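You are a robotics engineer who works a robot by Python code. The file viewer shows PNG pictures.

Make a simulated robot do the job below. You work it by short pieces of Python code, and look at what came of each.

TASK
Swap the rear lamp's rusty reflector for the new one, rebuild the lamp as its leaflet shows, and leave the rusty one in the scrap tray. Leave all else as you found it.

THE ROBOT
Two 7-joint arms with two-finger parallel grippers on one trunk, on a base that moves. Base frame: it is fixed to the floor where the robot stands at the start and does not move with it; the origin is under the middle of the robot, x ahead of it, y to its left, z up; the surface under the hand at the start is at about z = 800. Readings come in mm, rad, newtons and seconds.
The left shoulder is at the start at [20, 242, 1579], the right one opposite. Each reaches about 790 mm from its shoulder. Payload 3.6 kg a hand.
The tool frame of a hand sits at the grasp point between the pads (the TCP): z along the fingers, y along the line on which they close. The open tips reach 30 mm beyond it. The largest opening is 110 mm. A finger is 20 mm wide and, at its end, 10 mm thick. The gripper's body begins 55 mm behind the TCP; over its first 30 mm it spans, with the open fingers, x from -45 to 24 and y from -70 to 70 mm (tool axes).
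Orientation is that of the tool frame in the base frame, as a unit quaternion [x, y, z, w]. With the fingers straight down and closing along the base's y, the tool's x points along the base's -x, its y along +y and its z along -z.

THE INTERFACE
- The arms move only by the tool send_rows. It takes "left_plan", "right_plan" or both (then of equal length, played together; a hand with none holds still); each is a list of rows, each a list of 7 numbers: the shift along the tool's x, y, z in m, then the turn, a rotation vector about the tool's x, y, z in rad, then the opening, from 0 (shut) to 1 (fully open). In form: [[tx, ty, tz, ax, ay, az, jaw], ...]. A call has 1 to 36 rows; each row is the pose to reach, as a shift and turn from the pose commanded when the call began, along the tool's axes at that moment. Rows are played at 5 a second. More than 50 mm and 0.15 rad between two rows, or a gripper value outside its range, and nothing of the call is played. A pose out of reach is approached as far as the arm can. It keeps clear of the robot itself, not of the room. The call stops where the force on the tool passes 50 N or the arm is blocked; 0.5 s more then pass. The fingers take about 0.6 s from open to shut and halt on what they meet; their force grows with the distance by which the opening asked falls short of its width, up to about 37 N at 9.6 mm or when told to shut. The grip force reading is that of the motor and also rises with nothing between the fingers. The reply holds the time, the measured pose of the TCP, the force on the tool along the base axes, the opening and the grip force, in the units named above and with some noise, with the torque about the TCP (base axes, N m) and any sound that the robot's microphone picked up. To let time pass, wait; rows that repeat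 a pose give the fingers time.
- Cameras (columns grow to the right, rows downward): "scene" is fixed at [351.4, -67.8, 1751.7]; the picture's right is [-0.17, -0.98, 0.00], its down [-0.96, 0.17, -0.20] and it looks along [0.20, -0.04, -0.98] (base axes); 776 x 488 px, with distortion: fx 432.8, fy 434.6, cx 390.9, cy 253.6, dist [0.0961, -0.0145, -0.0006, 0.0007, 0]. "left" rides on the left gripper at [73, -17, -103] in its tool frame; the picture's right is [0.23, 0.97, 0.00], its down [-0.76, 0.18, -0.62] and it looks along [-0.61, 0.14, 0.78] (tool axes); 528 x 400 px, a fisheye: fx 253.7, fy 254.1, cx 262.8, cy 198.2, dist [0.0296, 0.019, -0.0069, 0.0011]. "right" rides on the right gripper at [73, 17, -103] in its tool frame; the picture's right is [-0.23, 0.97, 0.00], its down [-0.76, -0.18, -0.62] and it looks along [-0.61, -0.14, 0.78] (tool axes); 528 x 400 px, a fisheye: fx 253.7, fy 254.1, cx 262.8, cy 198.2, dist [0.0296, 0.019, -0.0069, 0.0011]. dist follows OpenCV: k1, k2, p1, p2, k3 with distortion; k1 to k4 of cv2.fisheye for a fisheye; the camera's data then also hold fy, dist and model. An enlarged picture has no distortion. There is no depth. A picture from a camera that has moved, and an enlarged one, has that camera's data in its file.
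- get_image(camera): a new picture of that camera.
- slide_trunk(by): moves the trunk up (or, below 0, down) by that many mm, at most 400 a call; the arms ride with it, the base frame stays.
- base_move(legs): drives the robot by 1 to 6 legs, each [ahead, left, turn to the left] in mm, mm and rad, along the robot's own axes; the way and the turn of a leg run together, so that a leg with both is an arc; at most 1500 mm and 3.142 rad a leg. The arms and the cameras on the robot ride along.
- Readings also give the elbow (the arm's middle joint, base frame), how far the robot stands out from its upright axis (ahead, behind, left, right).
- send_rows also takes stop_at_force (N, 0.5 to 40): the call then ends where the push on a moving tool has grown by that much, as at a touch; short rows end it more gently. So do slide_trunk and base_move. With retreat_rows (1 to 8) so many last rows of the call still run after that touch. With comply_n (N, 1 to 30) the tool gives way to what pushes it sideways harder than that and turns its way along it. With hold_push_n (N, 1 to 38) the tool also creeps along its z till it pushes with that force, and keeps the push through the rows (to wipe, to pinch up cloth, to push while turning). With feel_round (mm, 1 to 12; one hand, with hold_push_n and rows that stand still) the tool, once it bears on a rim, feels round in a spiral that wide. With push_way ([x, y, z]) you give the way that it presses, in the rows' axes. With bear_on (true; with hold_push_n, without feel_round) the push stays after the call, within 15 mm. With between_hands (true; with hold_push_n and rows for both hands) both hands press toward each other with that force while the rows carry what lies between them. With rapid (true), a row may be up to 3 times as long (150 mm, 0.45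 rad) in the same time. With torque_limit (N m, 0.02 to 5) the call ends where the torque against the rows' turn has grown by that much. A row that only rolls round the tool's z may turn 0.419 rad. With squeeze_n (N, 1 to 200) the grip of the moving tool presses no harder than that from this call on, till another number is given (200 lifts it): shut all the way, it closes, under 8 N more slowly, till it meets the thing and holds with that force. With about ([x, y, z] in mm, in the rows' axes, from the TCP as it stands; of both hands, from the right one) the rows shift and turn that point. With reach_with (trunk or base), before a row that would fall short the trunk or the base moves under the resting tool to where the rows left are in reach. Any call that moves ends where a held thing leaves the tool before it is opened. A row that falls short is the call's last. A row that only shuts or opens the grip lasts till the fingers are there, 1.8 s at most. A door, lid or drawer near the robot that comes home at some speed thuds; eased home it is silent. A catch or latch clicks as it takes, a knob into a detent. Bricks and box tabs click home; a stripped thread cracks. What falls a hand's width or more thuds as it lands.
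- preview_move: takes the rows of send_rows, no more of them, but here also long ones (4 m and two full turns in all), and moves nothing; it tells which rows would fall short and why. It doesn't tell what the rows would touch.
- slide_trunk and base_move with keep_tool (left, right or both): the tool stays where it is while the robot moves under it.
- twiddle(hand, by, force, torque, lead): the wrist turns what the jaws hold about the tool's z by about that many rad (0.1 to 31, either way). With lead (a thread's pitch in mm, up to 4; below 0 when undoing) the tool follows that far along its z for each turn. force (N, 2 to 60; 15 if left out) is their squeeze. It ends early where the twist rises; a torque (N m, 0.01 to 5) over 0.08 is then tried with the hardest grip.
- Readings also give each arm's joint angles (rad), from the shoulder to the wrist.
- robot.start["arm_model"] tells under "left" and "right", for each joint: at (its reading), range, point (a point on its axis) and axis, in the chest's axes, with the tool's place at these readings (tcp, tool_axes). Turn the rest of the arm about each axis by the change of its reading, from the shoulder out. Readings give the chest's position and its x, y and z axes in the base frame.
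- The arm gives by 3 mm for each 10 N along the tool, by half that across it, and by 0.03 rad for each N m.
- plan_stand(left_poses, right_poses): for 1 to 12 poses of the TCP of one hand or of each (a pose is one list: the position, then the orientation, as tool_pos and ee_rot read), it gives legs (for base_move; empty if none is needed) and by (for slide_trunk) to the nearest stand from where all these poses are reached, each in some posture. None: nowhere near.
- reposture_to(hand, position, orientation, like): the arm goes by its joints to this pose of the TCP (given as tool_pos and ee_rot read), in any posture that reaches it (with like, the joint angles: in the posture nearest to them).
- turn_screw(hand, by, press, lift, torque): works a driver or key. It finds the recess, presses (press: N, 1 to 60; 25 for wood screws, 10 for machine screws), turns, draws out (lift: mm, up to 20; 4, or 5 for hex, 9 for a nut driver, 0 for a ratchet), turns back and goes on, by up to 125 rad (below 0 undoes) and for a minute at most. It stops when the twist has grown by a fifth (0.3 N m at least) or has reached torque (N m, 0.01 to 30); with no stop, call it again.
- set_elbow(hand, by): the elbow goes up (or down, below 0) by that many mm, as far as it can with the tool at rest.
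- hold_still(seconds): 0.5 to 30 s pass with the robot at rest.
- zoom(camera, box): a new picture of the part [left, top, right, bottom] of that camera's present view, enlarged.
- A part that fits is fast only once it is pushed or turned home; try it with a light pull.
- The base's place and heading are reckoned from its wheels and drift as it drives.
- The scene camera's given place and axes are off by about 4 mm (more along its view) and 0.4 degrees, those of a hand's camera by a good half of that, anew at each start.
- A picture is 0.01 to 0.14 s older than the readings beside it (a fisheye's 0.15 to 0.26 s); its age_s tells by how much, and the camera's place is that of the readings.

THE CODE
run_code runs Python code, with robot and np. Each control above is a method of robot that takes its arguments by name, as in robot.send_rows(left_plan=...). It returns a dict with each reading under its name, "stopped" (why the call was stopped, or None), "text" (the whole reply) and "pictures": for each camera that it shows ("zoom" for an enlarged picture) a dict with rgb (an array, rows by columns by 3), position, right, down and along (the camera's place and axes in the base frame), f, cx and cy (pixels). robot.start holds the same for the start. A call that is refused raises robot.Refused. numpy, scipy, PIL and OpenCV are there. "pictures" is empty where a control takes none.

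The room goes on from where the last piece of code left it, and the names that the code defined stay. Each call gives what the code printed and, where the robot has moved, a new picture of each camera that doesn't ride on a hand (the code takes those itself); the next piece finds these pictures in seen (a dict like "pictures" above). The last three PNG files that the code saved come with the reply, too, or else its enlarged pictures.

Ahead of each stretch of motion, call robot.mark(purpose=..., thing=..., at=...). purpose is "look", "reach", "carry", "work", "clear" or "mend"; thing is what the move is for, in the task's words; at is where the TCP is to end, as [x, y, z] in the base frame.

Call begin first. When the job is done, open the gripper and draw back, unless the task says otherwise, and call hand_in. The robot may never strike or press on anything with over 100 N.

Request:
begin()

```text
The code runs in /workdir/runs/start0.
time_s: 0.0
left_tool_pos: [400.8, 96.0, 1065.9]
left_ee_rot: [0.0, 1.0, -0.001, 0.0]
left_contact_force: [0.1, 0.3, 0.4]
left_ft_torque: [-0.01, -0.01, 0.01]
left_gripper_width: 110.1
left_gripper_force: 0.1
left_joint angles: [0.278, -0.103, -0.353, 1.264, 0.609, -1.894, 0.974]
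left_elbow: [130.8, 198.8, 1287.4]
right_tool_pos: [364.4, -239.7, 1015.8]
right_ee_rot: [0.0, 1.0, 0.0, 0.0]
right_contact_force: [0.2, -0.1, 0.6]
right_ft_torque: [0.01, -0.02, 0.05]
right_gripper_width: 109.8
right_gripper_force: 0.1
right_joint angles: [0.703, 0.635, -1.499, 1.34, 1.251, -1.18, 1.196]
right_elbow: [191.4, -403.2, 1375.1]
trunk travel left (down, up): [-692.0, 71.0]
robot x, y, heading: [-0.6, 1.0, 0.002]
stands out: [459.0, 283.0, 300.0, 472.0]
chest position: [1.9, -0.8, 1579.5]
chest axes: [[1.0, 0.0, -0.0017], [0.0, 1.0, 0.0001], [0.0017, -0.0001, 1.0]]
at 0 s; pictures: scene
```

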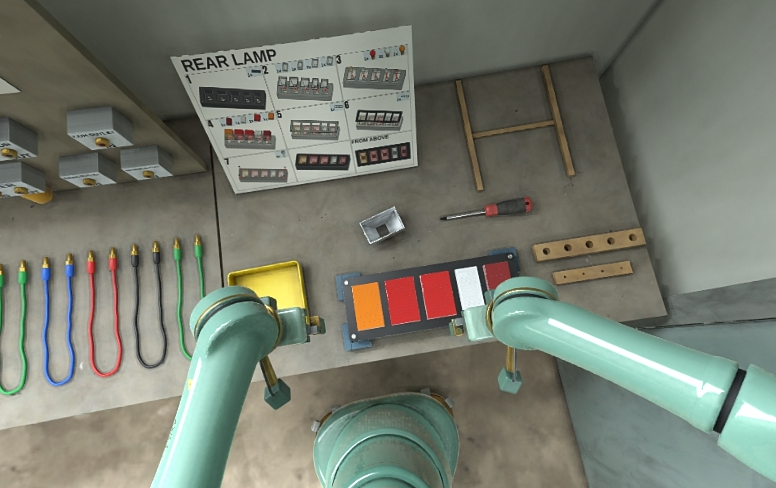

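```python
from PIL import Image
import os
print(os.getcwd())
def save(p, name):
    Image.fromarray(p['rgb']).save(name)
r = robot.zoom(camera='scene', box=[165,15,425,200])
save(r['pictures']['zoom'],'leaf.png')
print(r['text'])
print({k:v for k,v in r['pictures']['zoom'].items() if k!='rgb'}, r['pictures']['zoom']['rgb'].shape)
r = robot.zoom(camera='scene', box=[320,190,550,360])
save(r['pictures']['zoom'],'lamp.png')
print(robot.start.keys())
print(robot.start['arm_model'])
```

```text
/workdir/runs/start0
2.72 times; it has an f, cx and cy of its own
{'position': array([ 351.4,  -67.8, 1751.7]), 'right': array([-0.174 , -0.9848,  0.    ]), 'down': array([-0.9639,  0.1703, -0.2047]), 'along': array([ 0.2016, -0.0356, -0.9788]), 'f': 1177.6, 'cx': 641.8, 'cy': 629.0, 'age_s': 0.106} (487, 776, 3)
dict_keys(['stopped', 'text', 'time_s', 'left_tool_pos', 'left_ee_rot', 'left_contact_force', 'left_ft_torque', 'left_gripper_width', 'left_gripper_force', 'left_joint angles', 'left_elbow', 'right_tool_pos', 'right_ee_rot', 'right_contact_force', 'right_ft_torque', 'right_gripper_width', 'right_gripper_force', 'right_joint angles', 'right_elbow', 'trunk travel left (down, up)', 'robot x, y, heading', 'stands out', 'chest position', 'chest axes', 'pictures', 'arm_model'])
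{'left': {'at': [0.27838, -0.10297, -0.35343, 1.26292, 0.60895, -1.89316, 0.97424], 'range': [[-1.15192, 2.96706], [-0.40143, 2.56563], [-2.56563, 2.56563], [0.03491, 2.51327], [-2.86234, 2.86234], [-2.86234, 2.86234], [-3.00197, 3.00197]], 'point': [[19.5, 173.8, 0.2], [19.5, 241.9, 0.2], [45.1, 232.2, -89.3], [130.9, 199.7, -289.6], [216.6, 166.8, -319.8], [399.4, 96.5, -322.0], [399.4, 96.5, -377.0]], 'axis': [[0.0, -1.0, 0.0001], [0.9614, 0.0, 0.2751], [-0.2737, 0.1029, 0.9563], [-0.3592, -0.9333, -0.0024], [-0.9332, 0.3592, 0.0111], [-0.7172, -0.4863, 0.4992], [-0.0015, 0.0002, 1.0]], 'slides': [False, False, False, False, False, False, False], 'tcp': [399.7, 96.4, -512.0], 'tool_axes': [[-1.0, 0.0, -0.0015], [0.0, 1.0, -0.0002], [0.0015, -0.0002, -1.0]]}, 'right': {'at': [0.70284, 0.6353, -1.49959, 1.34024, 1.25227, -1.18037, 1.19468], 'range': [[-1.15192, 2.96706], [-0.40143, 2.56563], [-2.56563, 2.56563], [0.03491, 2.51327], [-2.86234, 2.86234], [-2.86234, 2.86234], [-3.00197, 3.00197]], 'point': [[19.5, -173.5, 0.3], [19.5, -241.5, 0.3], [68.2, -297.1, -57.2], [194.6, -403.3, -203.1], [256.6, -366.0, -267.1], [363.3, -239.5, -371.9], [363.3, -239.5, -426.9]], 'axis': [[0.0, -1.0, 0.0001], [-0.7628, -0.0001, -0.6466], [0.5205, -0.5935, -0.6139], [0.7336, -0.0572, 0.6772], [0.5444, 0.6459, -0.5352], [0.8058, -0.3185, -0.4992], [0.0011, -0.0003, -1.0]], 'slides': [False, False, False, False, False, False, False], 'tcp': [363.5, -239.6, -561.9], 'tool_axes': [[-1.0, 0.0004, -0.0011], [0.0004, 1.0, -0.0003], [0.0011, -0.0003, -1.0]]}}
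at 0 s; pictures: leaf.png, lamp.png
```

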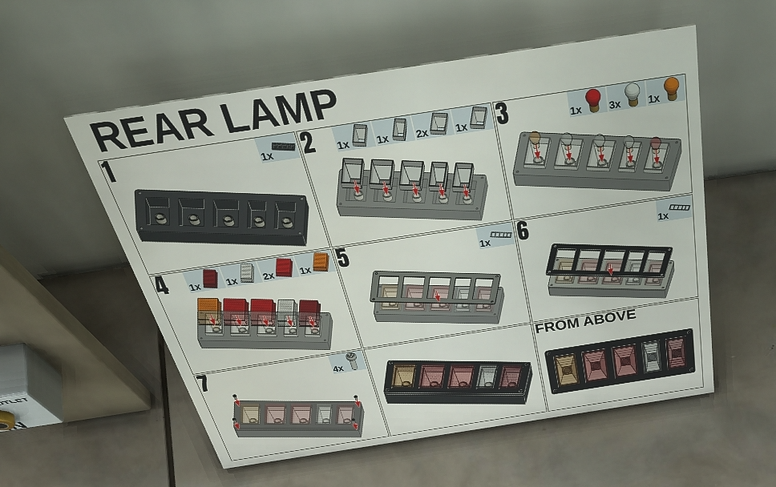

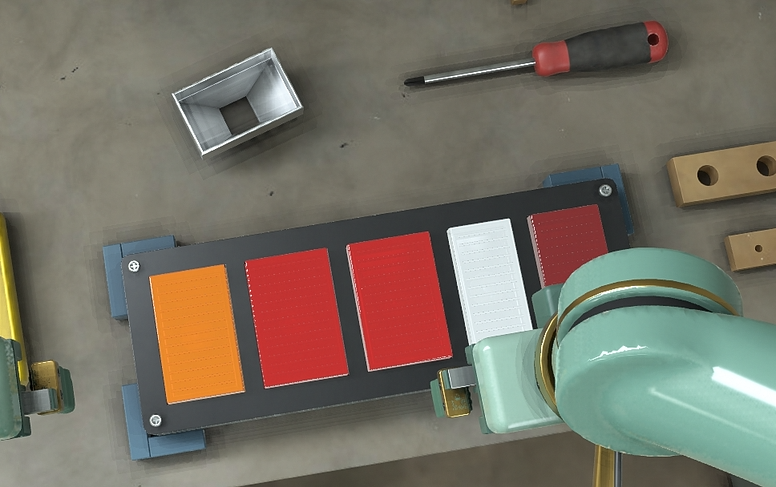

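```python
def zs(box,name,cam='scene'):
    r = robot.zoom(camera=cam, box=box)
    p=r['pictures']['zoom']
    save(p,name)
    return p
zs([255,40,345,110],'a.png')
zs([325,30,420,100],'b.png')
zs([200,95,300,190],'c.png')
```

```text
at 0 s; pictures: a.png, b.png, c.png
```

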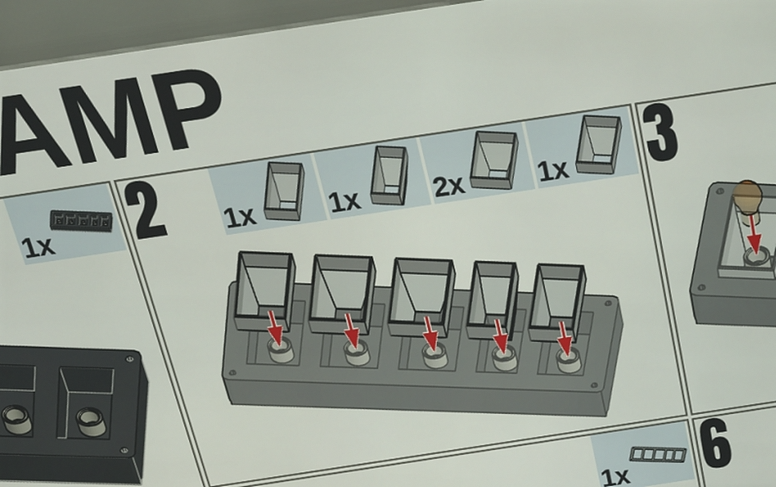

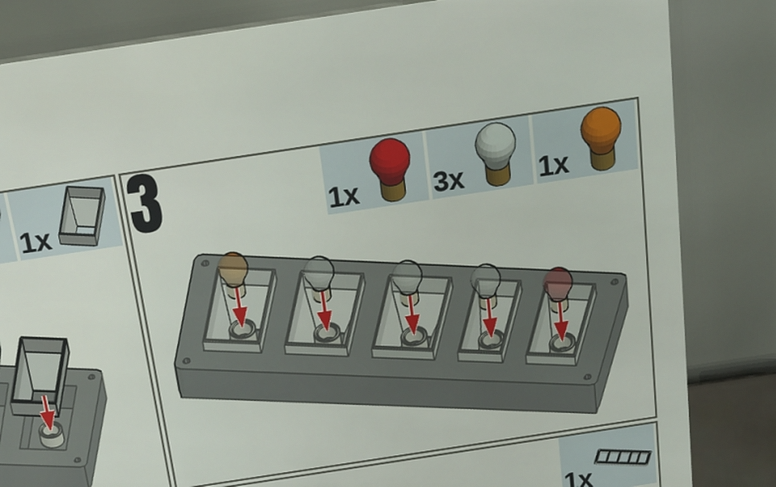

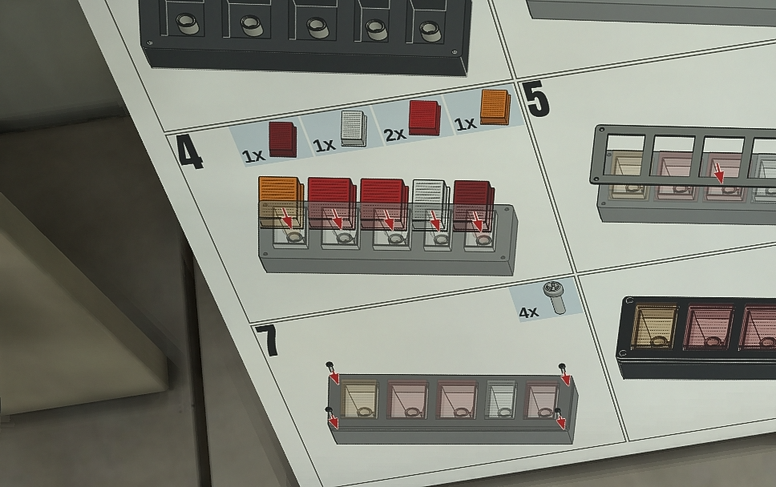

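```python
zs([275,90,415,180],'a.png')
zs([430,50,660,300],'b.png')
zs([190,55,290,120],'c.png')
```

```text
at 0 s; pictures: a.png, b.png, c.png
```

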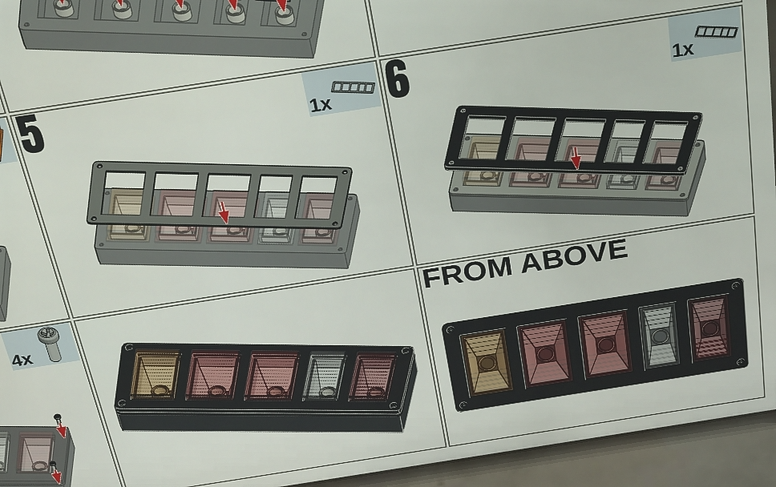

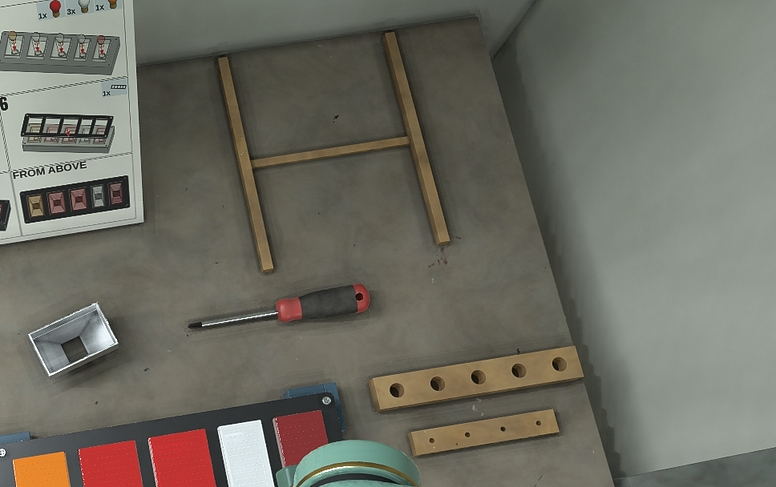

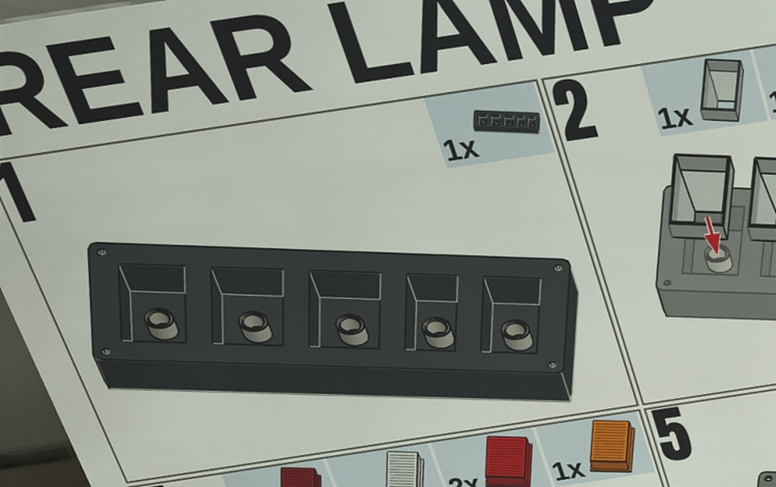

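```python
pl=robot.get_image(camera='left')['pictures']['left']
pr=robot.get_image(camera='right')['pictures']['right']
save(pl,'l.png'); save(pr,'r.png')
print({k:v for k,v in pl.items() if k!='rgb'})
print({k:v for k,v in pr.items() if k!='rgb'})
print({k:v for k,v in robot.start['pictures']['scene'].items() if k!='rgb'})
```

```text
{'position': array([ 327.2,   79.5, 1169.4]), 'right': array([-2.257e-01,  9.743e-01,  3.000e-04]), 'down': array([0.7627, 0.1765, 0.6221]), 'along': array([ 0.606 ,  0.1406, -0.7829]), 'f': 253.7, 'cx': 262.8, 'cy': 198.2, 'fy': 254.1, 'dist': array([ 0.0296,  0.019 , -0.0069,  0.0011]), 'model': 'fisheye', 'age_s': 0.238}
{'position': array([ 291. , -223.6, 1119.2]), 'right': array([2.273e-01, 9.739e-01, 4.000e-04]), 'down': array([ 0.7619, -0.1782,  0.6227]), 'along': array([ 0.6065, -0.1412, -0.7825]), 'f': 253.7, 'cx': 262.8, 'cy': 198.2, 'fy': 254.1, 'dist': array([ 0.0296,  0.019 , -0.0069,  0.0011]), 'model': 'fisheye', 'age_s': 0.17}
{'position': array([ 351.4,  -67.8, 1751.7]), 'right': array([-0.174 , -0.9848,  0.    ]), 'down': array([-0.9639,  0.1703, -0.2047]), 'along': array([ 0.2016, -0.0356, -0.9788]), 'f': 432.8, 'cx': 390.9, 'cy': 253.6, 'fy': 434.6, 'dist': array([ 0.0961, -0.0145, -0.0006,  0.0007,  0.    ]), 'model': 'radial', 'age_s': 0.106}
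at 0 s; pictures: l.png, r.png
```

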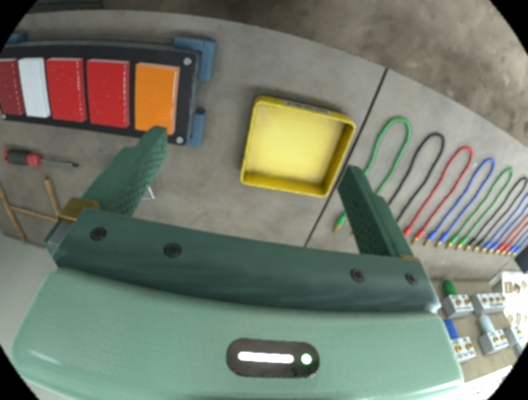

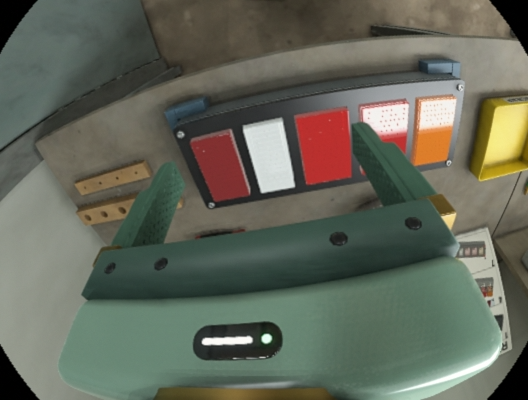

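```python
import cv2, pickle
from scipy.spatial.transform import Rotation as R
from scipy.optimize import least_squares
P={}
def zs(box,name,cam='scene'):
    r = robot.zoom(camera=cam, box=box)
    p=r['pictures']['zoom']
    save(p,name+'.png' if not name.endswith('.png') else name)
    P[name]=p
    return p
def ray(p,u,v):
    f=p['f']; fy=p.get('fy',f)
    K=np.array([[f,0,p['cx']],[0,fy,p['cy']],[0,0,1.]])
    pt=np.array([[[u,v]]],float)
    m=p.get('model')
    if m=='fisheye':
        xy=cv2.fisheye.undistortPoints(pt,K,np.array(p['dist'],float))[0,0]
    elif m=='radial':
        xy=cv2.undistortPoints(pt,K,np.array(p['dist'],float))[0,0]
    else:
        xy=np.array([(u-p['cx'])/f,(v-p['cy'])/fy])
    d=xy[0]*np.array(p['right'])+xy[1]*np.array(p['down'])+np.array(p['along'])
    return np.array(p['position'],float), d/np.linalg.norm(d)
def onz(p,u,v,z):
    o,d=ray(p,u,v); return o+d*(z-o[2])/d[2]
def proj(p,X):
    X=np.atleast_2d(np.array(X,float))-p['position']
    M=np.array([p['right'],p['down'],p['along']]).T
    c=np.linalg.solve(M,X.T).T
    f=p['f']; fy=p.get('fy',f)
    K=np.array([[f,0,p['cx']],[0,fy,p['cy']],[0,0,1.]])
    m=p.get('model')
    if m=='fisheye':
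        uv=cv2.fisheye.projectPoints(c[None],np.zeros(3),np.zeros(3),K,np.array(p['dist'],float))[0][0]
    elif m=='radial':
        uv=cv2.projectPoints(c,np.zeros(3),np.zeros(3),K,np.array(p['dist'],float))[0][:,0]
    else:
        uv=np.c_[c[:,0]/c[:,2]*f+p['cx'],c[:,1]/c[:,2]*fy+p['cy']]
    return uv
def tri(*obs):
    A=np.zeros((3,3)); b=np.zeros(3); L=[]
    for p,u,v in obs:
        o,d=ray(p,u,v); M=np.eye(3)-np.outer(d,d); A+=M; b+=M@o; L.append((o,M))
    X=np.linalg.solve(A,b)
    return X,[round(float(np.linalg.norm(M@(X-o))),2) for o,M in L]
np.set_printoptions(precision=2,suppress=True,linewidth=160)
p=zs([160,90,320,220],'r1','right'); print({k:v for k,v in p.items() if k!='rgb'})
p=zs([340,50,490,190],'r2','right')
p=zs([90,20,230,160],'l1','left')
```

```text
{'position': array([ 291. , -223.6, 1119.2]), 'right': array([0.23, 0.97, 0.  ]), 'down': array([ 0.76, -0.18,  0.62]), 'along': array([ 0.61, -0.14, -0.78]), 'f': 759.7, 'cx': 343.6, 'cy': 410.1, 'age_s': 0.17}
at 0 s; pictures: r1.png, r2.png, l1.png
```

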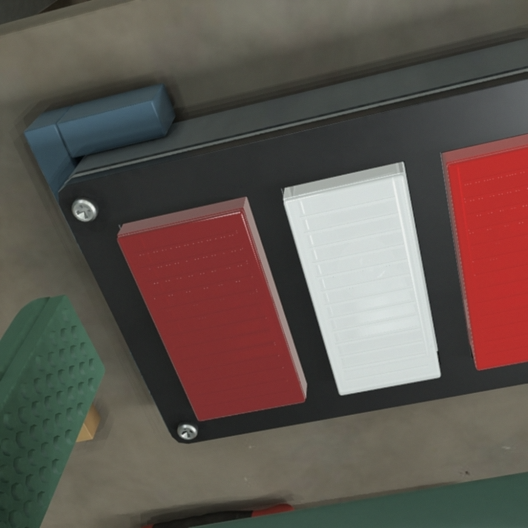

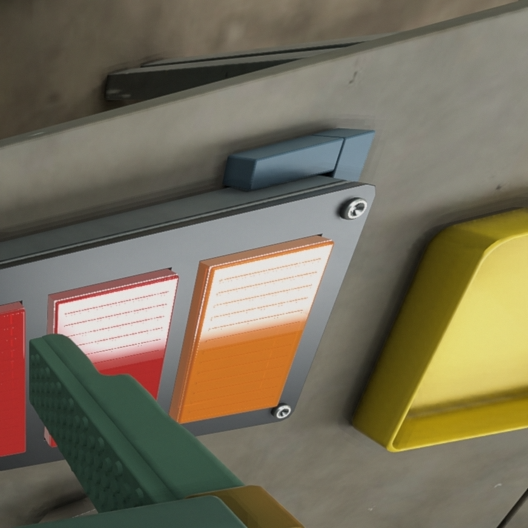

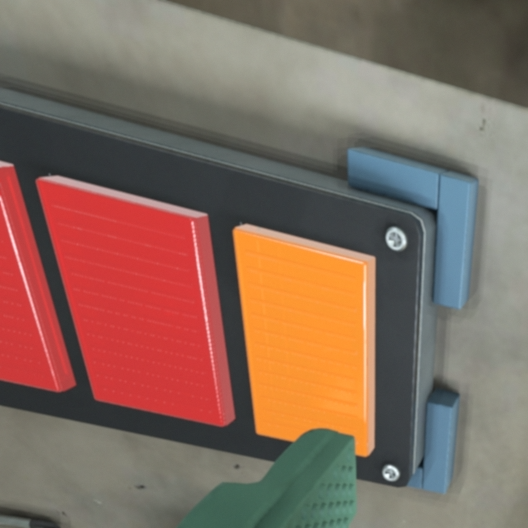

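```python
p=zs([335,265,405,355],'s1')
p=zs([430,185,545,265],'s2')
p=zs([520,215,655,300],'s3')
```

```text
at 0 s; pictures: s1.png, s2.png, s3.png
```

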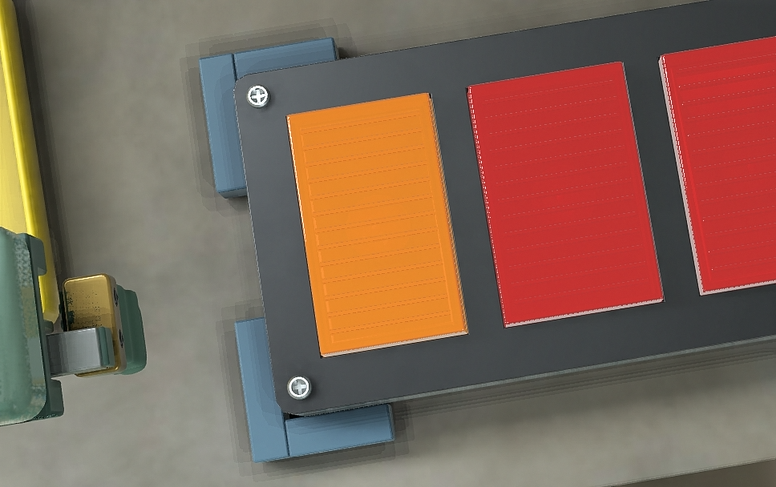

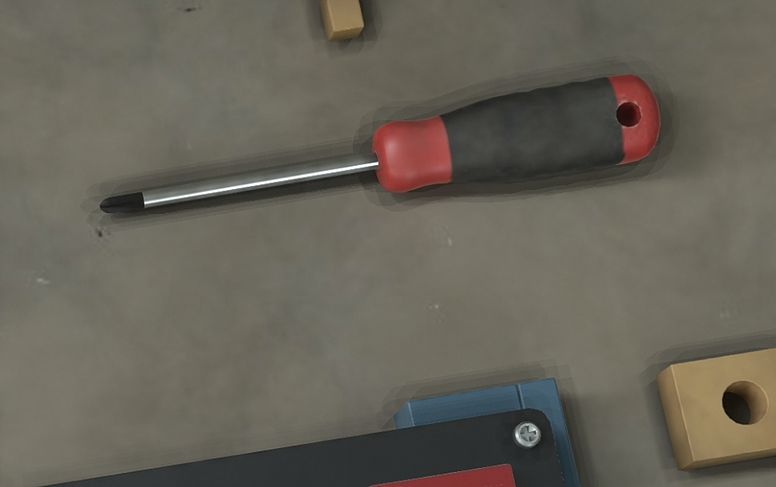

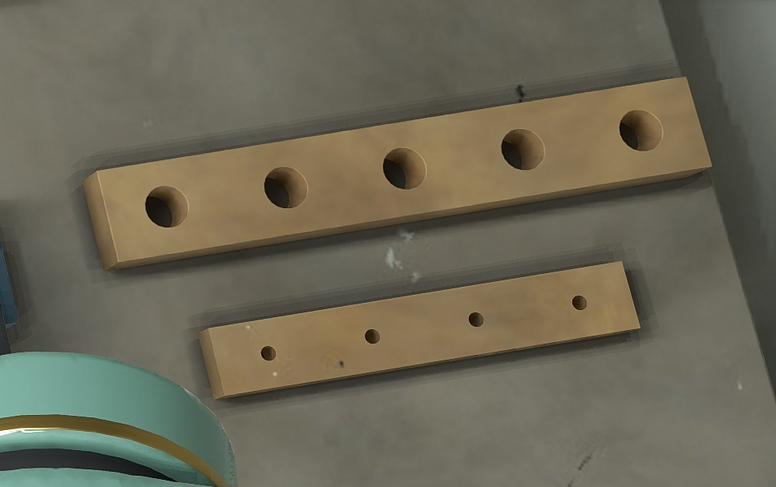

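```python
p=zs([345,195,420,255],'s4')
p=zs([60,140,170,240],'r3','right')
p=zs([0,120,110,240],'l2','left')
```

```text
at 0 s; pictures: s4.png, r3.png, l2.png
```

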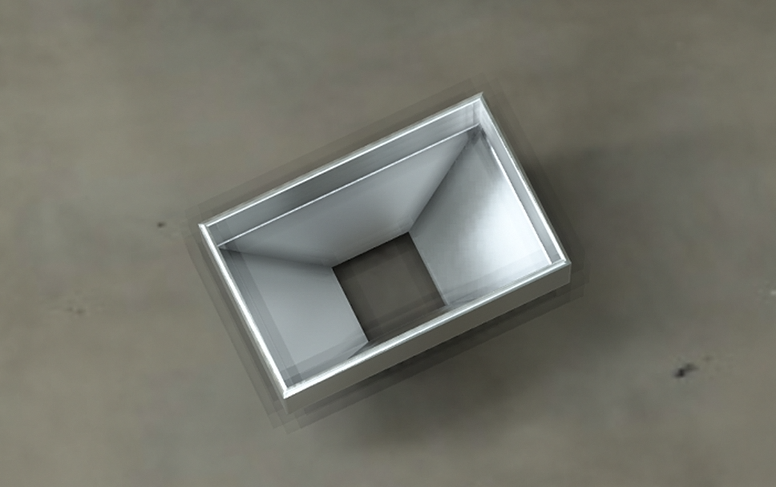

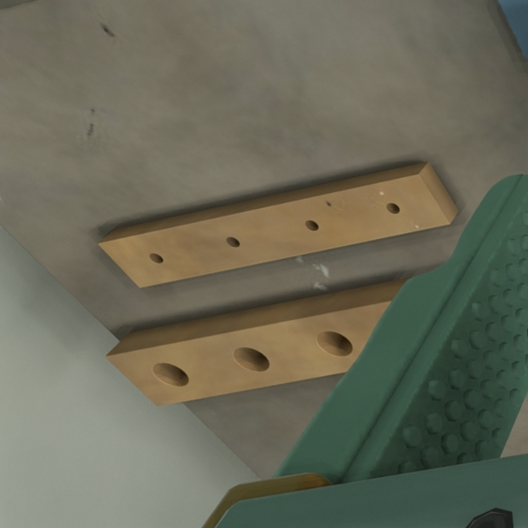

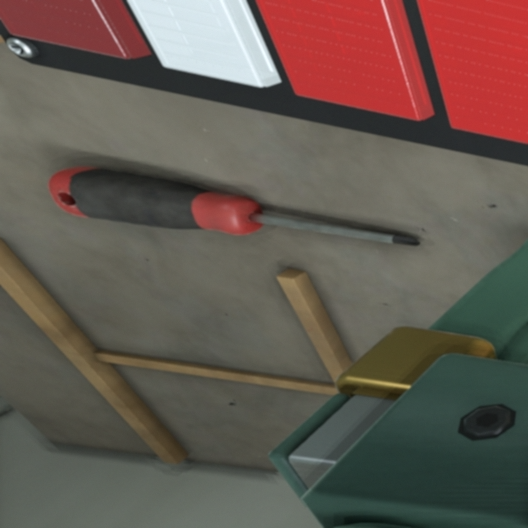

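```python
s1,s2,s3,s4,r1,r2,r3,l1,l2=[P[k] for k in 's1 s2 s3 s4 r1 r2 r3 l1 l2'.split()]
print('far-left screw', tri((s1,258,96),(l1,390.5,472.5),(r2,283,411.5)))
print('near-left screw', tri((s1,299,387.5),(l1,396,238.5),(r2,354,209)))
print('far-right', tri((s2,527.5,434.5),(r1,187,432),(l2,21,47)))
print('near-right', onz(r1,84,210,850))
print('driver tip', tri((s2,100,205),(l2,420,242)))
print('driver hole', tri((s2,628,114),(l2,66,199)))
print('driver shaft', tri((s2,378,161),(l2,255,218)))
for a,b in [((268,353),(393,208)),((372,336),(312,225)),((476,319),(233,242)),((579,303),(156,258))]:
    print('screw hole',tri((s3,*a),(r3,*b)))
for a,b in [((405,168),(335,344)),((523,149),(252,359)),((641,130),(171,374))]:
    print('bulb hole',tri((s3,*a),(r3,*b)))
print('spot',tri((s3,394,260),(r3,322,271)))
print('spot',tri((s4,684,371),(l1,237,467)))
print('orange corners',tri((s1,322,354),(l1,364,259),(r2,332,241)), tri((s1,466,331),(l1,234,231),(r2,210,266)))
```

```text
far-left screw (array([493.41,   0.32, 855.82]), [2.57, 2.15, 1.52])
near-left screw (array([383.82,   1.16, 854.34]), [3.96, 2.44, 1.87])
far-right (array([ 489.87, -343.  ,  857.56]), [3.99, 0.63, 3.54])
near-right [ 384.32 -345.04  850.  ]
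driver tip (array([ 607.72, -223.51,  806.8 ]), [2.29, 2.29])
driver hole (array([ 602.87, -413.93,  832.31]), [3.98, 3.98])
driver shaft (array([ 607.  , -326.17,  811.68]), [4.35, 4.35])
screw hole (array([ 431.31, -457.5 ,  817.48]), [3.65, 3.65])
screw hole (array([ 431.63, -498.6 ,  815.03]), [4.18, 4.18])
screw hole (array([ 431.8 , -539.67,  813.47]), [4.62, 4.62])
screw hole (array([ 431.49, -580.23,  812.57]), [4.95, 4.95])
bulb hole (array([ 491.33, -524.71,  820.9 ]), [4.35, 4.35])
bulb hole (array([ 491.55, -571.82,  818.99]), [4.76, 4.76])
bulb hole (array([ 491.58, -618.94,  817.78]), [5.08, 5.08])
spot (array([ 459.57, -518.45,  805.84]), [4.54, 4.54])
spot (array([ 600.85, -173.61,  685.58]), [12.37, 12.37])
orange corners (array([393.63,  -9.93, 861.84]), [3.74, 2.13, 1.94]) (array([393.55, -63.19, 861.48]), [3.96, 3.51, 1.75])
at 0 s; pictures: none, as the robot has not moved
```

```python
p=zs([160,100,220,150],'r4','right')
p=zs([420,55,480,110],'r5','right')
p=zs([165,30,225,90],'l3','left')
```

```text
at 0 s; pictures: r4.png, r5.png, l3.png
```

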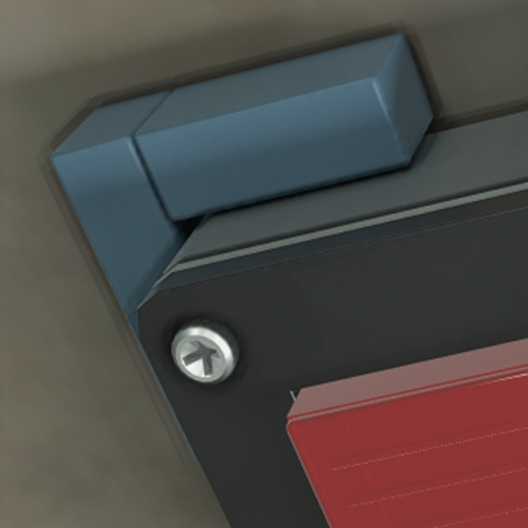

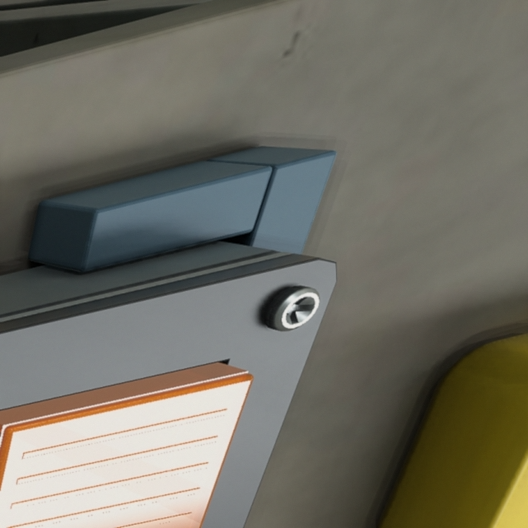

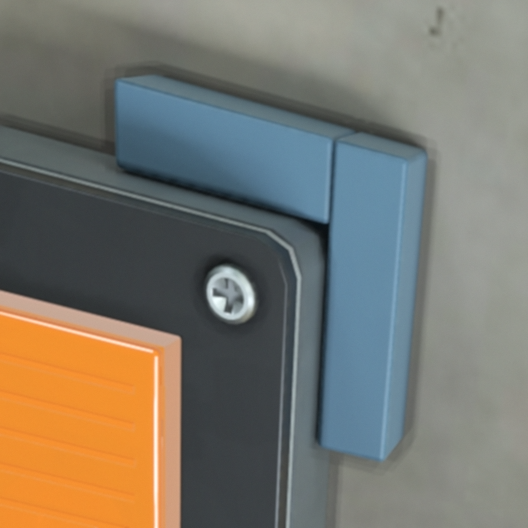

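```python
p=zs([210,105,285,155],'k1')
p=zs([285,100,405,145],'k2')
p=zs([290,135,415,175],'k3')
```

```text
at 0 s; pictures: k1.png, k2.png, k3.png
```

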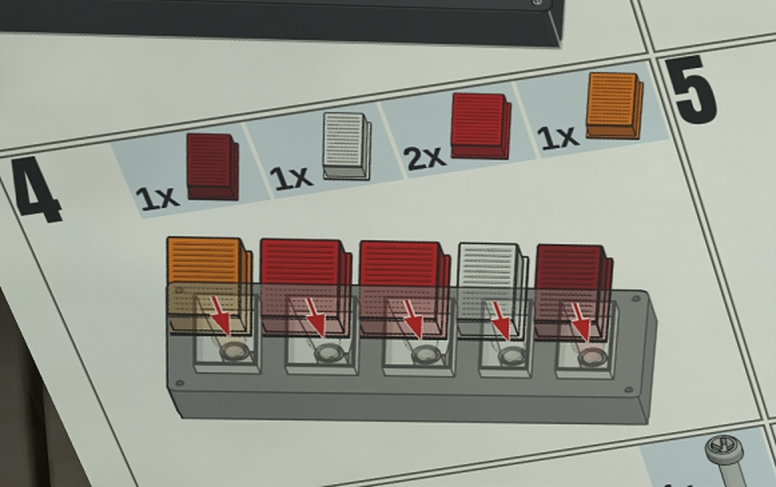

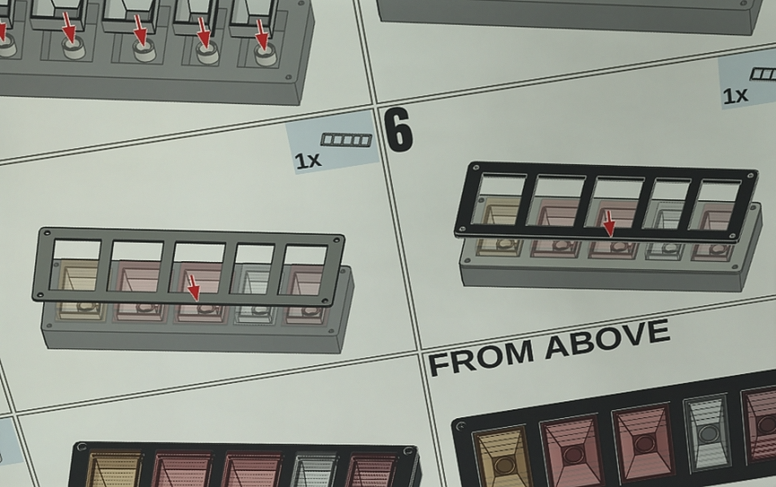

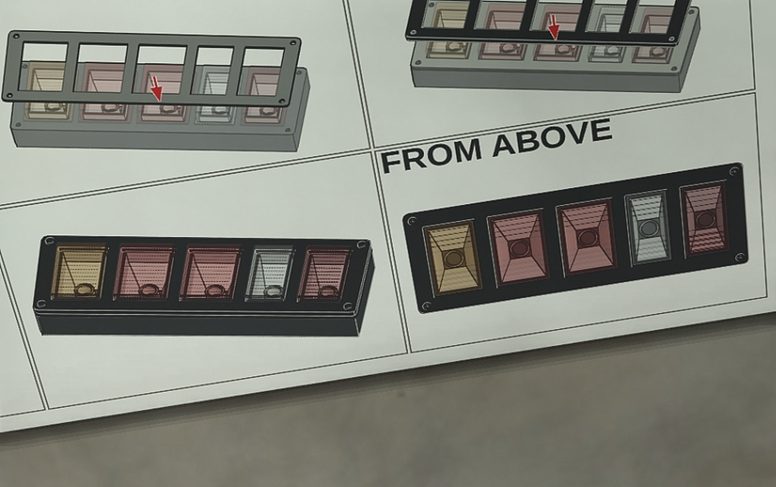

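```python
c=[onz(s4,*q,835) for q in [(199,225),(482,93),(571,263),(285,398)]]
print(np.array(c), [np.linalg.norm(c[i]-c[(i+1)%4]) for i in range(4)])
c=[onz(s4,*q,800) for q in [(332,267),(409,232),(446,306),(369,342)]]
print(np.array(c), [np.linalg.norm(c[i]-c[(i+1)%4]) for i in range(4)])
sl=zs([335,240,530,360],'sl')
sh=zs([440,50,600,200],'sh')
st=zs([215,245,325,330],'st')
def q_down(yaw=0.):
    return (R.from_euler('z',yaw)*R.from_quat([0,1,0,0])).as_quat()
def pose(p,yaw=0): return list(map(float,p))+list(map(float,q_down(yaw)))
for nm,L,Rr in [('L screws',[pose([493,0,1030]),pose([384,0,1030]),pose([490,-344,1030]),pose([384,-344,1030])],None),
                ('R screws',None,[pose([493,0,1030]),pose([384,0,1030]),pose([490,-344,1030]),pose([384,-344,1030])]),
                ('R driver',None,[pose([605,-340,830],np.pi/2)]),
                ('L driver',[pose([605,-340,830],-np.pi/2)],None),
                ('rack',[pose([850,-200,840],-np.pi/2)],[pose([850,-570,840],np.pi/2)]),
                ('R small',None,[pose([493,0,880]),pose([384,0,880]),pose([490,-344,880]),pose([431,-580,850])])]:
    kw={}
    if L: kw['left_poses']=L
    if Rr: kw['right_poses']=Rr
    try: print(nm, robot.plan_stand(**kw)['text'])
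    except Exception as e: print(nm,e)
```

```text
[[ 620.07  -45.01  835.  ]
 [ 643.33 -126.37  835.  ]
 [ 592.3  -141.5   835.  ]
 [ 569.    -59.93  835.  ]] [np.float64(84.61719264417926), np.float64(53.22857411773915), np.float64(84.8356034239927), np.float64(53.199919425067876)]
[[ 611.93  -78.64  800.  ]
 [ 618.14 -101.46  800.  ]
 [ 595.39 -107.93  800.  ]
 [ 588.96  -85.15  800.  ]] [np.float64(23.65143729793873), np.float64(23.658908095308274), np.float64(23.669017198079334), np.float64(23.867932002258563)]
L screws legs: [[150.0, -375.0, 0.0]]
by: -100.0
R screws legs: [[150.0, 0.0, 0.0]]
by: -100.0
R driver legs: []
by: -600.0
L driver legs: [[225.0, -300.0, 0.0]]
by: -400.0
rack legs: None
by: None
R small legs: []
by: -500.0
at 0 s; pictures: scene, sl.png, sh.png, st.png
```

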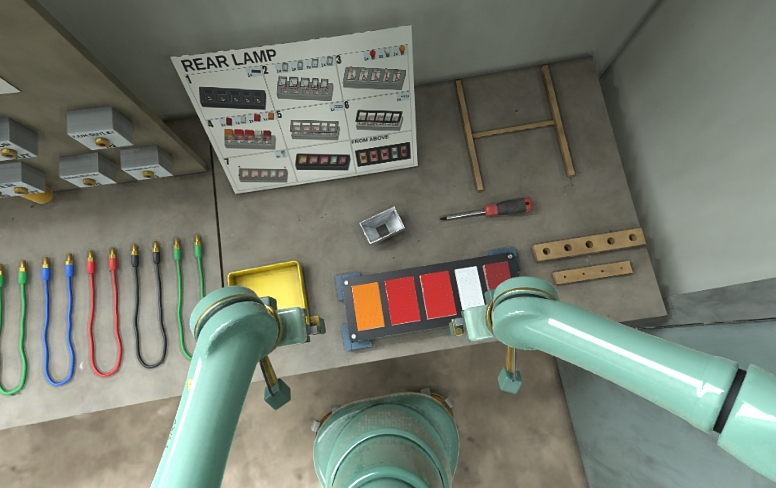

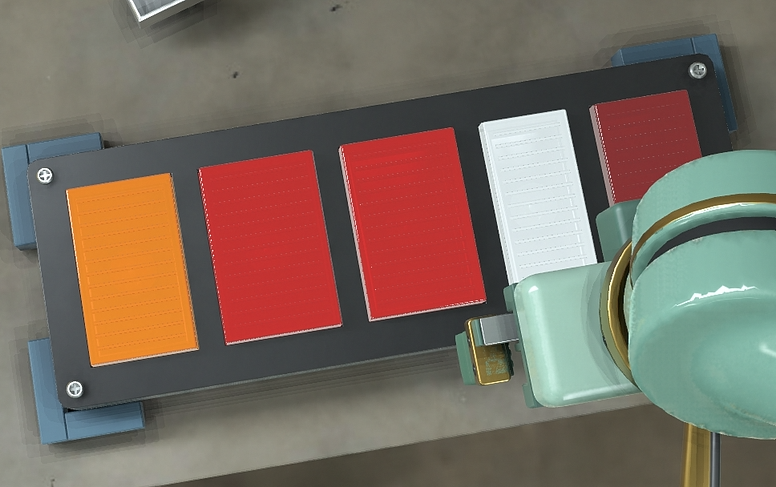

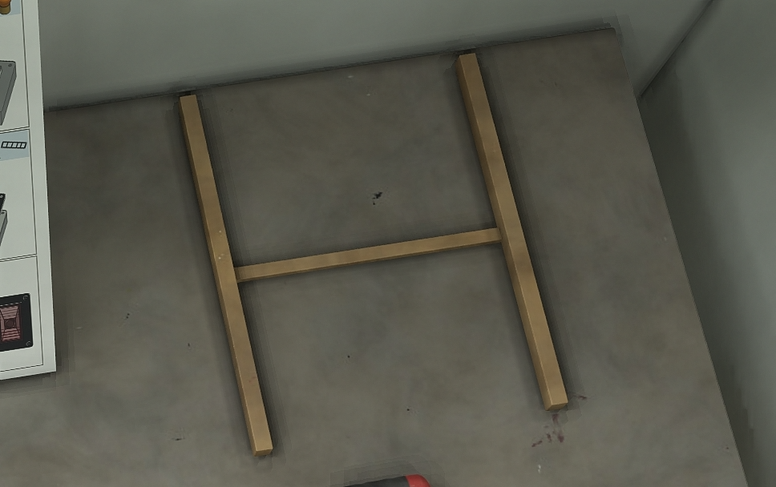

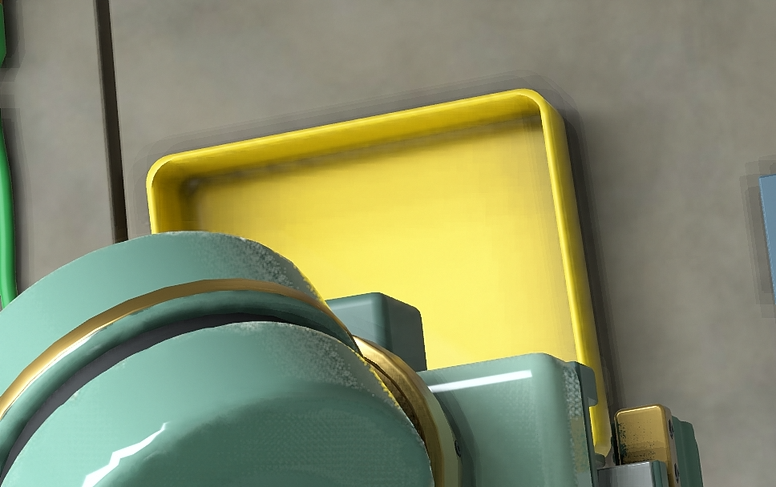

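```python
L={'or':[(67,189),(170,173),(197,348),(92,365)],'r1':[(200,168),(313,151),(341,324),(227,342)],'r2':[(343,145),(454,128),(485,299),(372,318)],'w':[(484,122),(566,110)],'dr':[(596,104),(687,90)]}
for k,v in L.items():
    c=np.array([onz(sl,*q,862) for q in v]); print(k,c.tolist(),[round(np.linalg.norm(c[i]-c[i+1]),1) for i in range(len(c)-1)])
for q in [(44,176),(75,389),(698,70)]: print('screw',onz(sl,*q,855))
for q in [(180,97),(196,96),(254,452),(272,449),(458,55),(475,54),(548,404),(567,402),(235,268),(498,229)]: print('rack',onz(sh,*q,815))
sc=seen['scene']
for q in [(668,318),(594,57),(240,385),(440,357),(236,193),(417,166),(412,26),(171,57)]: print('table',onz(sc,*q,800))
for q in [(150,165),(545,92),(610,450)]: print('tray',onz(st,*q,830))
for q in [(313,425),(460,420),(385,390),(385,402)]: print('base',onz(sc,*q,250),onz(sc,*q,100))
for q in [(100,205),(378,161),(443,150),(615,120),(659,113),(628,114),(560,83),(570,172),(400,121),(405,191),(438,116),(450,182),(610,76),(622,164)]: print('driver',onz(s2,*q,815))
print(robot.plan_stand(left_poses=[pose([730,-200,840],-np.pi/2)],right_poses=[pose([730,-570,840],np.pi/2)])['text'])
```

```text
or [[481.5211194652868, -8.772796979772366, 862.0], [480.47728865132643, -62.46880346531673, 862.0], [390.1045061269601, -60.95148044489729, 862.0], [390.97944669044085, -7.276489223566578, 862.0]] [np.float64(53.7), np.float64(90.4), np.float64(53.7)]
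r1 [[480.3470232472778, -78.17717392508631, 862.0], [478.9116020930843, -137.3365114192583, 862.0], [389.23737164311626, -134.97400626642127, 862.0], [390.41688366627915, -76.42594276190111, 862.0]] [np.float64(59.2), np.float64(89.7), np.float64(58.6)]
r2 [[479.29486199525127, -153.22917152618368, 862.0], [478.0341005388375, -211.68060748968702, 862.0], [388.860292331692, -209.51582311194574, 862.0], [389.46165239749877, -151.04388181707276, 862.0]] [np.float64(58.5), np.float64(89.2), np.float64(58.5)]
w [[478.4177849536509, -227.6703199143397, 861.9999999999999], [477.19435771111415, -270.9954887206389, 862.0]] [np.float64(43.3)]
dr [[477.57826597065144, -287.0623426741573, 862.0], [476.5697521673125, -335.4317448579908, 862.0]] [np.float64(48.4)]
screw [491.35   2.42 855.  ]
screw [380.94   3.6  855.  ]
screw [ 487.01 -345.69  855.  ]
rack [ 927.72 -325.58  815.  ]
rack [ 926.5  -337.13  815.  ]
rack [ 654.12 -320.39  815.  ]
rack [ 654.09 -332.99  815.  ]
rack [ 925.83 -531.7   815.  ]
rack [ 924.47 -544.09  815.  ]
rack [ 652.94 -527.44  815.  ]
rack [ 652.08 -540.72  815.  ]
rack [ 789.83 -336.43  815.  ]
rack [ 786.69 -526.13  815.  ]
table [ 310.09 -652.19  800.  ]
table [ 932.59 -661.93  800.  ]
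table [328.41 254.72 800.  ]
table [ 308.86 -166.29  800.  ]
table [747.49 221.47 800.  ]
table [ 741.68 -198.58  800.  ]
table [1097.86 -252.05  800.  ]
table [1107.11  330.55  800.  ]
tray [558.04 247.28 830.  ]
tray [559.91  98.76 830.  ]
tray [424.19  92.83 830.  ]
base [150.3  223.16 250.  ] [130.21 252.22 100.  ]
base [  82.21 -247.12  250.  ] [  55.33 -265.03  100.  ]
base [213.15 -23.48 250.  ] [199.34 -19.05 100.  ]
base [176.79 -17.17 250.  ] [159.34 -12.12 100.  ]
driver [ 603.63 -223.49  815.  ]
driver [ 602.33 -327.43  815.  ]
driver [ 602.29 -351.9   815.  ]
driver [ 602.52 -416.93  815.  ]
driver [ 602.33 -433.56  815.  ]
driver [ 603.95 -422.2   815.  ]
driver [ 620.01 -400.27  815.  ]
driver [ 585.94 -395.95  815.  ]
driver [ 615.94 -338.76  815.  ]
driver [ 589.4  -334.68  815.  ]
driver [ 615.39 -352.99  815.  ]
driver [ 589.88 -351.7   815.  ]
driver [ 619.44 -419.13  815.  ]
driver [ 585.6  -415.48  815.  ]
legs: [[225.0, -300.0, 0.0]]
by: -400.0
at 0 s; pictures: scene
```

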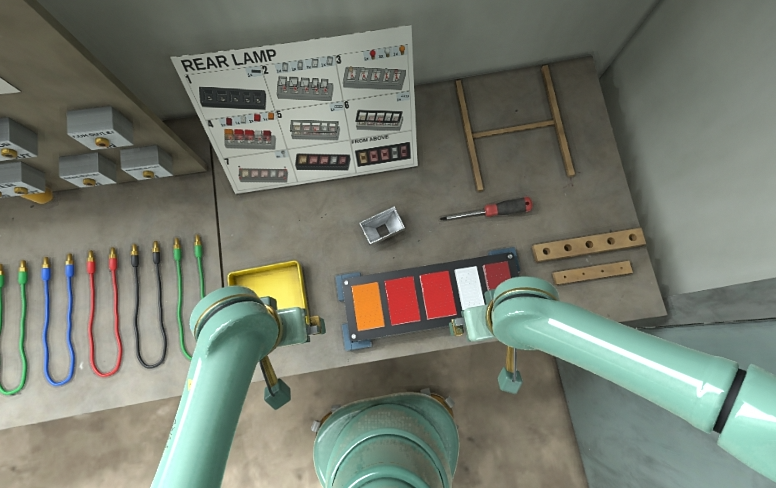

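```python
acc=[]
for i in range(6):
    acc.append(robot.zoom(camera='scene',box=[380,262,465,330])['pictures']['zoom']['rgb'].astype(float))
a=np.mean(acc,0); a=cv2.GaussianBlur(a,(0,0),1.5)
print(a[250,250],a[230,480])
m=a[250,250]
Image.fromarray(np.clip((a-m)*10+128,0,255).astype(np.uint8)).save('e1.png')
acc=[]
for i in range(6):
    acc.append(robot.zoom(camera='left',box=[40,45,140,140])['pictures']['zoom']['rgb'].astype(float))
a=np.mean(acc,0); a=cv2.GaussianBlur(a,(0,0),1.5)
m=a[264,350]
Image.fromarray(np.clip((a-m)*10+128,0,255).astype(np.uint8)).save('e2.png')
```

```text
[194.97  52.05  50.29] [191.74  52.46  51.05]
at 0 s; pictures: e1.png, e2.png
```

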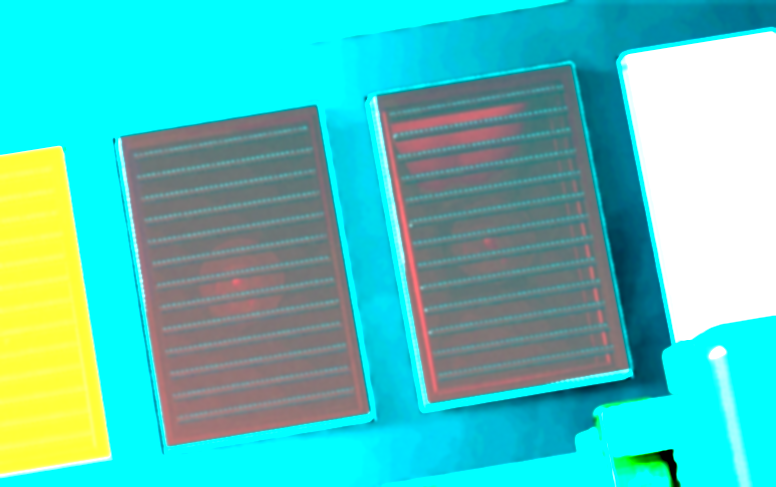

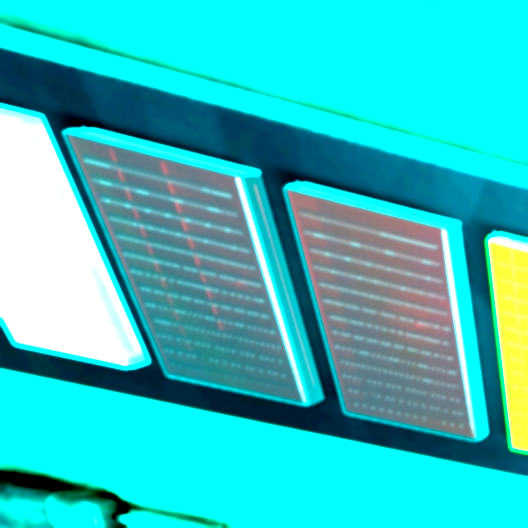

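```python
AM=robot.start['arm_model']
def rodr(a,t):
    K=np.array([[0,-a[2],a[1]],[a[2],0,-a[0]],[-a[1],a[0],0]]); return np.eye(3)+np.sin(t)*K+(1-np.cos(t))*K@K
_AM={h:dict(at=np.array(AM[h]['at']),rg=np.array(AM[h]['range']),pt=np.array(AM[h]['point']),ax=np.array([np.array(a)/np.linalg.norm(a) for a in AM[h]['axis']]),tcp=np.array(AM[h]['tcp']),R=R.from_matrix(np.array(AM[h]['tool_axes']).T).as_matrix()) for h in AM}
def fk(h,q,full=False):
    m=_AM[h]; Rm=np.eye(3); t=np.zeros(3); pts=[]; axs=[]
    for i in range(7):
        pts.append(Rm@m['pt'][i]+t); axs.append(Rm@m['ax'][i])
        Ri=rodr(m['ax'][i],q[i]-m['at'][i]); ti=m['pt'][i]-Ri@m['pt'][i]
        t=Rm@ti+t; Rm=Rm@Ri
    p=Rm@m['tcp']+t; Ro=Rm@m['R']
    return (p,Ro,np.array(pts),np.array(axs)) if full else (p,Ro)
def ik(h,p,Ro,q0,chest=(np.zeros(3),np.eye(3)),margin=0.05,it=80):
    m=_AM[h]; cp,cR=chest
    p=cR.T@(np.array(p,float)-cp); Ro=cR.T@Ro
    q=np.array(q0,float); lo=m['rg'][:,0]+margin; hi=m['rg'][:,1]-margin
    for k in range(it):
        pp,RR,pts,axs=fk(h,q,True)
        e=np.r_[(p-pp)/300,R.from_matrix(Ro@RR.T).as_rotvec()]
        if np.linalg.norm(e)<1e-4: break
        J=np.vstack([np.cross(axs,pp-pts).T/300,axs.T])
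        free=np.ones(7,bool)
        for _ in range(3):
            Jf=J*free
            dq=Jf.T@np.linalg.solve(Jf@Jf.T+1e-3*np.eye(6),e)
            bad=((q<=lo+1e-6)&(dq<0))|((q>=hi-1e-6)&(dq>0))
            if not bad.any(): break
            free&=~bad
        s=np.abs(dq).max()
        if s>0.3: dq*=0.3/s
        q=np.clip(q+dq,lo,hi)
    return q,np.linalg.norm(e[:3])*300,np.linalg.norm(e[3:])
def Rd(yaw=0.): return R.from_quat(q_down(yaw)).as_matrix()
S=robot.start
def cur(h,s=None):
    s=s or S
    return np.array(s[h+'_tool_pos'],float),R.from_quat(s[h+'_ee_rot']).as_matrix()
def row(p0,R0,p,Rm,j):
    return list(map(float,np.r_[R0.T@(np.array(p,float)-p0)/1000,R.from_matrix(R0.T@Rm).as_rotvec(),j]))
p0,R0=cur('right')
r=robot.preview_move(right_plan=[row(p0,R0,[603,-338,930],Rd(np.pi/2),0.5),row(p0,R0,[603,-338,835],Rd(np.pi/2),0.5)])
print(r['text'])
for cz in [1450,1350,1250,1150]:
  for h,sg in [('left',-1)]:
    for fx in [200,250,300,350,400,450]:
        out=[]
        for dy in [0,50,100,150,200]:
            q,e,er=ik(h,[fx,sg*dy,1025],Rd(0),_AM[h]['at'],(np.array([0,0,cz]),np.eye(3)))
            out.append(round(e+er*200))
        print(cz,fx,out)
```

```text
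right hand would fall short: row 1, 2 (row 1: the arm is stretched; short by 158.0 mm and 0.908 rad; the last pose is in reach with the trunk moved by -400.0 mm; with reach_with the robot looks for a place from which the rows are in reach)
1450 200 [0, 0, 0, 0, 67]
1450 250 [0, 0, 0, 0, 67]
1450 300 [0, 0, 0, 0, 75]
1450 350 [0, 0, 0, 0, 90]
1450 400 [0, 0, 0, 34, 109]
1450 450 [0, 0, 4, 60, 118]
1350 200 [29, 34, 37, 0, 48]
1350 250 [38, 38, 32, 0, 43]
1350 300 [38, 33, 16, 0, 47]
1350 350 [29, 17, 0, 0, 64]
1350 400 [10, 0, 0, 0, 92]
1350 450 [0, 0, 0, 33, 106]
1250 200 [109, 117, 123, 0, 49]
1250 250 [123, 125, 0, 0, 41]
1250 300 [125, 120, 0, 0, 38]
1250 350 [116, 0, 0, 9, 56]
1250 400 [91, 0, 0, 0, 64]
1250 450 [53, 0, 0, 8, 86]
1150 200 [195, 199, 209, 0, 44]
1150 250 [208, 211, 0, 0, 47]
1150 300 [210, 0, 0, 0, 42]
1150 350 [0, 0, 0, 0, 58]
1150 400 [0, 0, 0, 0, 69]
1150 450 [0, 0, 0, 40, 88]
at 0 s; pictures: scene
```

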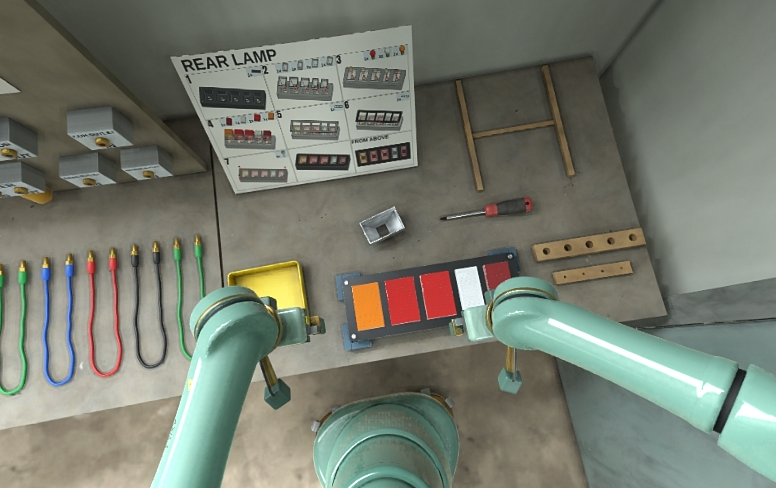

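```python
p=zs([290,340,490,488],'t1')
p=zs([540,250,776,488],'t2')
p=zs([330,0,528,110],'t3','right')
for q in [(557,358),(575,440),(590,487),(668,318),(776,320),(776,280),(600,57),(660,0)]:
    print(q,onz(sc,*q,0),onz(sc,*q,800))
```

```text
(557, 358) [ 195.6  -692.54    0.  ] [ 266.76 -407.22  800.  ]
(575, 440) [ -95.05 -678.1     0.  ] [ 108.84 -399.38  800.  ]
(590, 487) [-250.52 -685.67    0.  ] [  24.38 -403.49  800.  ]
(668, 318) [  275.36 -1143.42     0.  ] [ 310.09 -652.19  800.  ]
(776, 320) [  207.27 -1518.6      0.  ] [ 273.09 -856.02  800.  ]
(776, 280) [  351.95 -1572.14     0.  ] [ 351.7  -885.11  800.  ]
(600, 57) [ 1415.8  -1186.16     0.  ] [ 929.69 -675.4   800.  ]
(660, 0) [ 1627.41 -1499.89     0.  ] [1044.66 -845.86  800.  ]
at 0 s; pictures: t1.png, t2.png, t3.png
```

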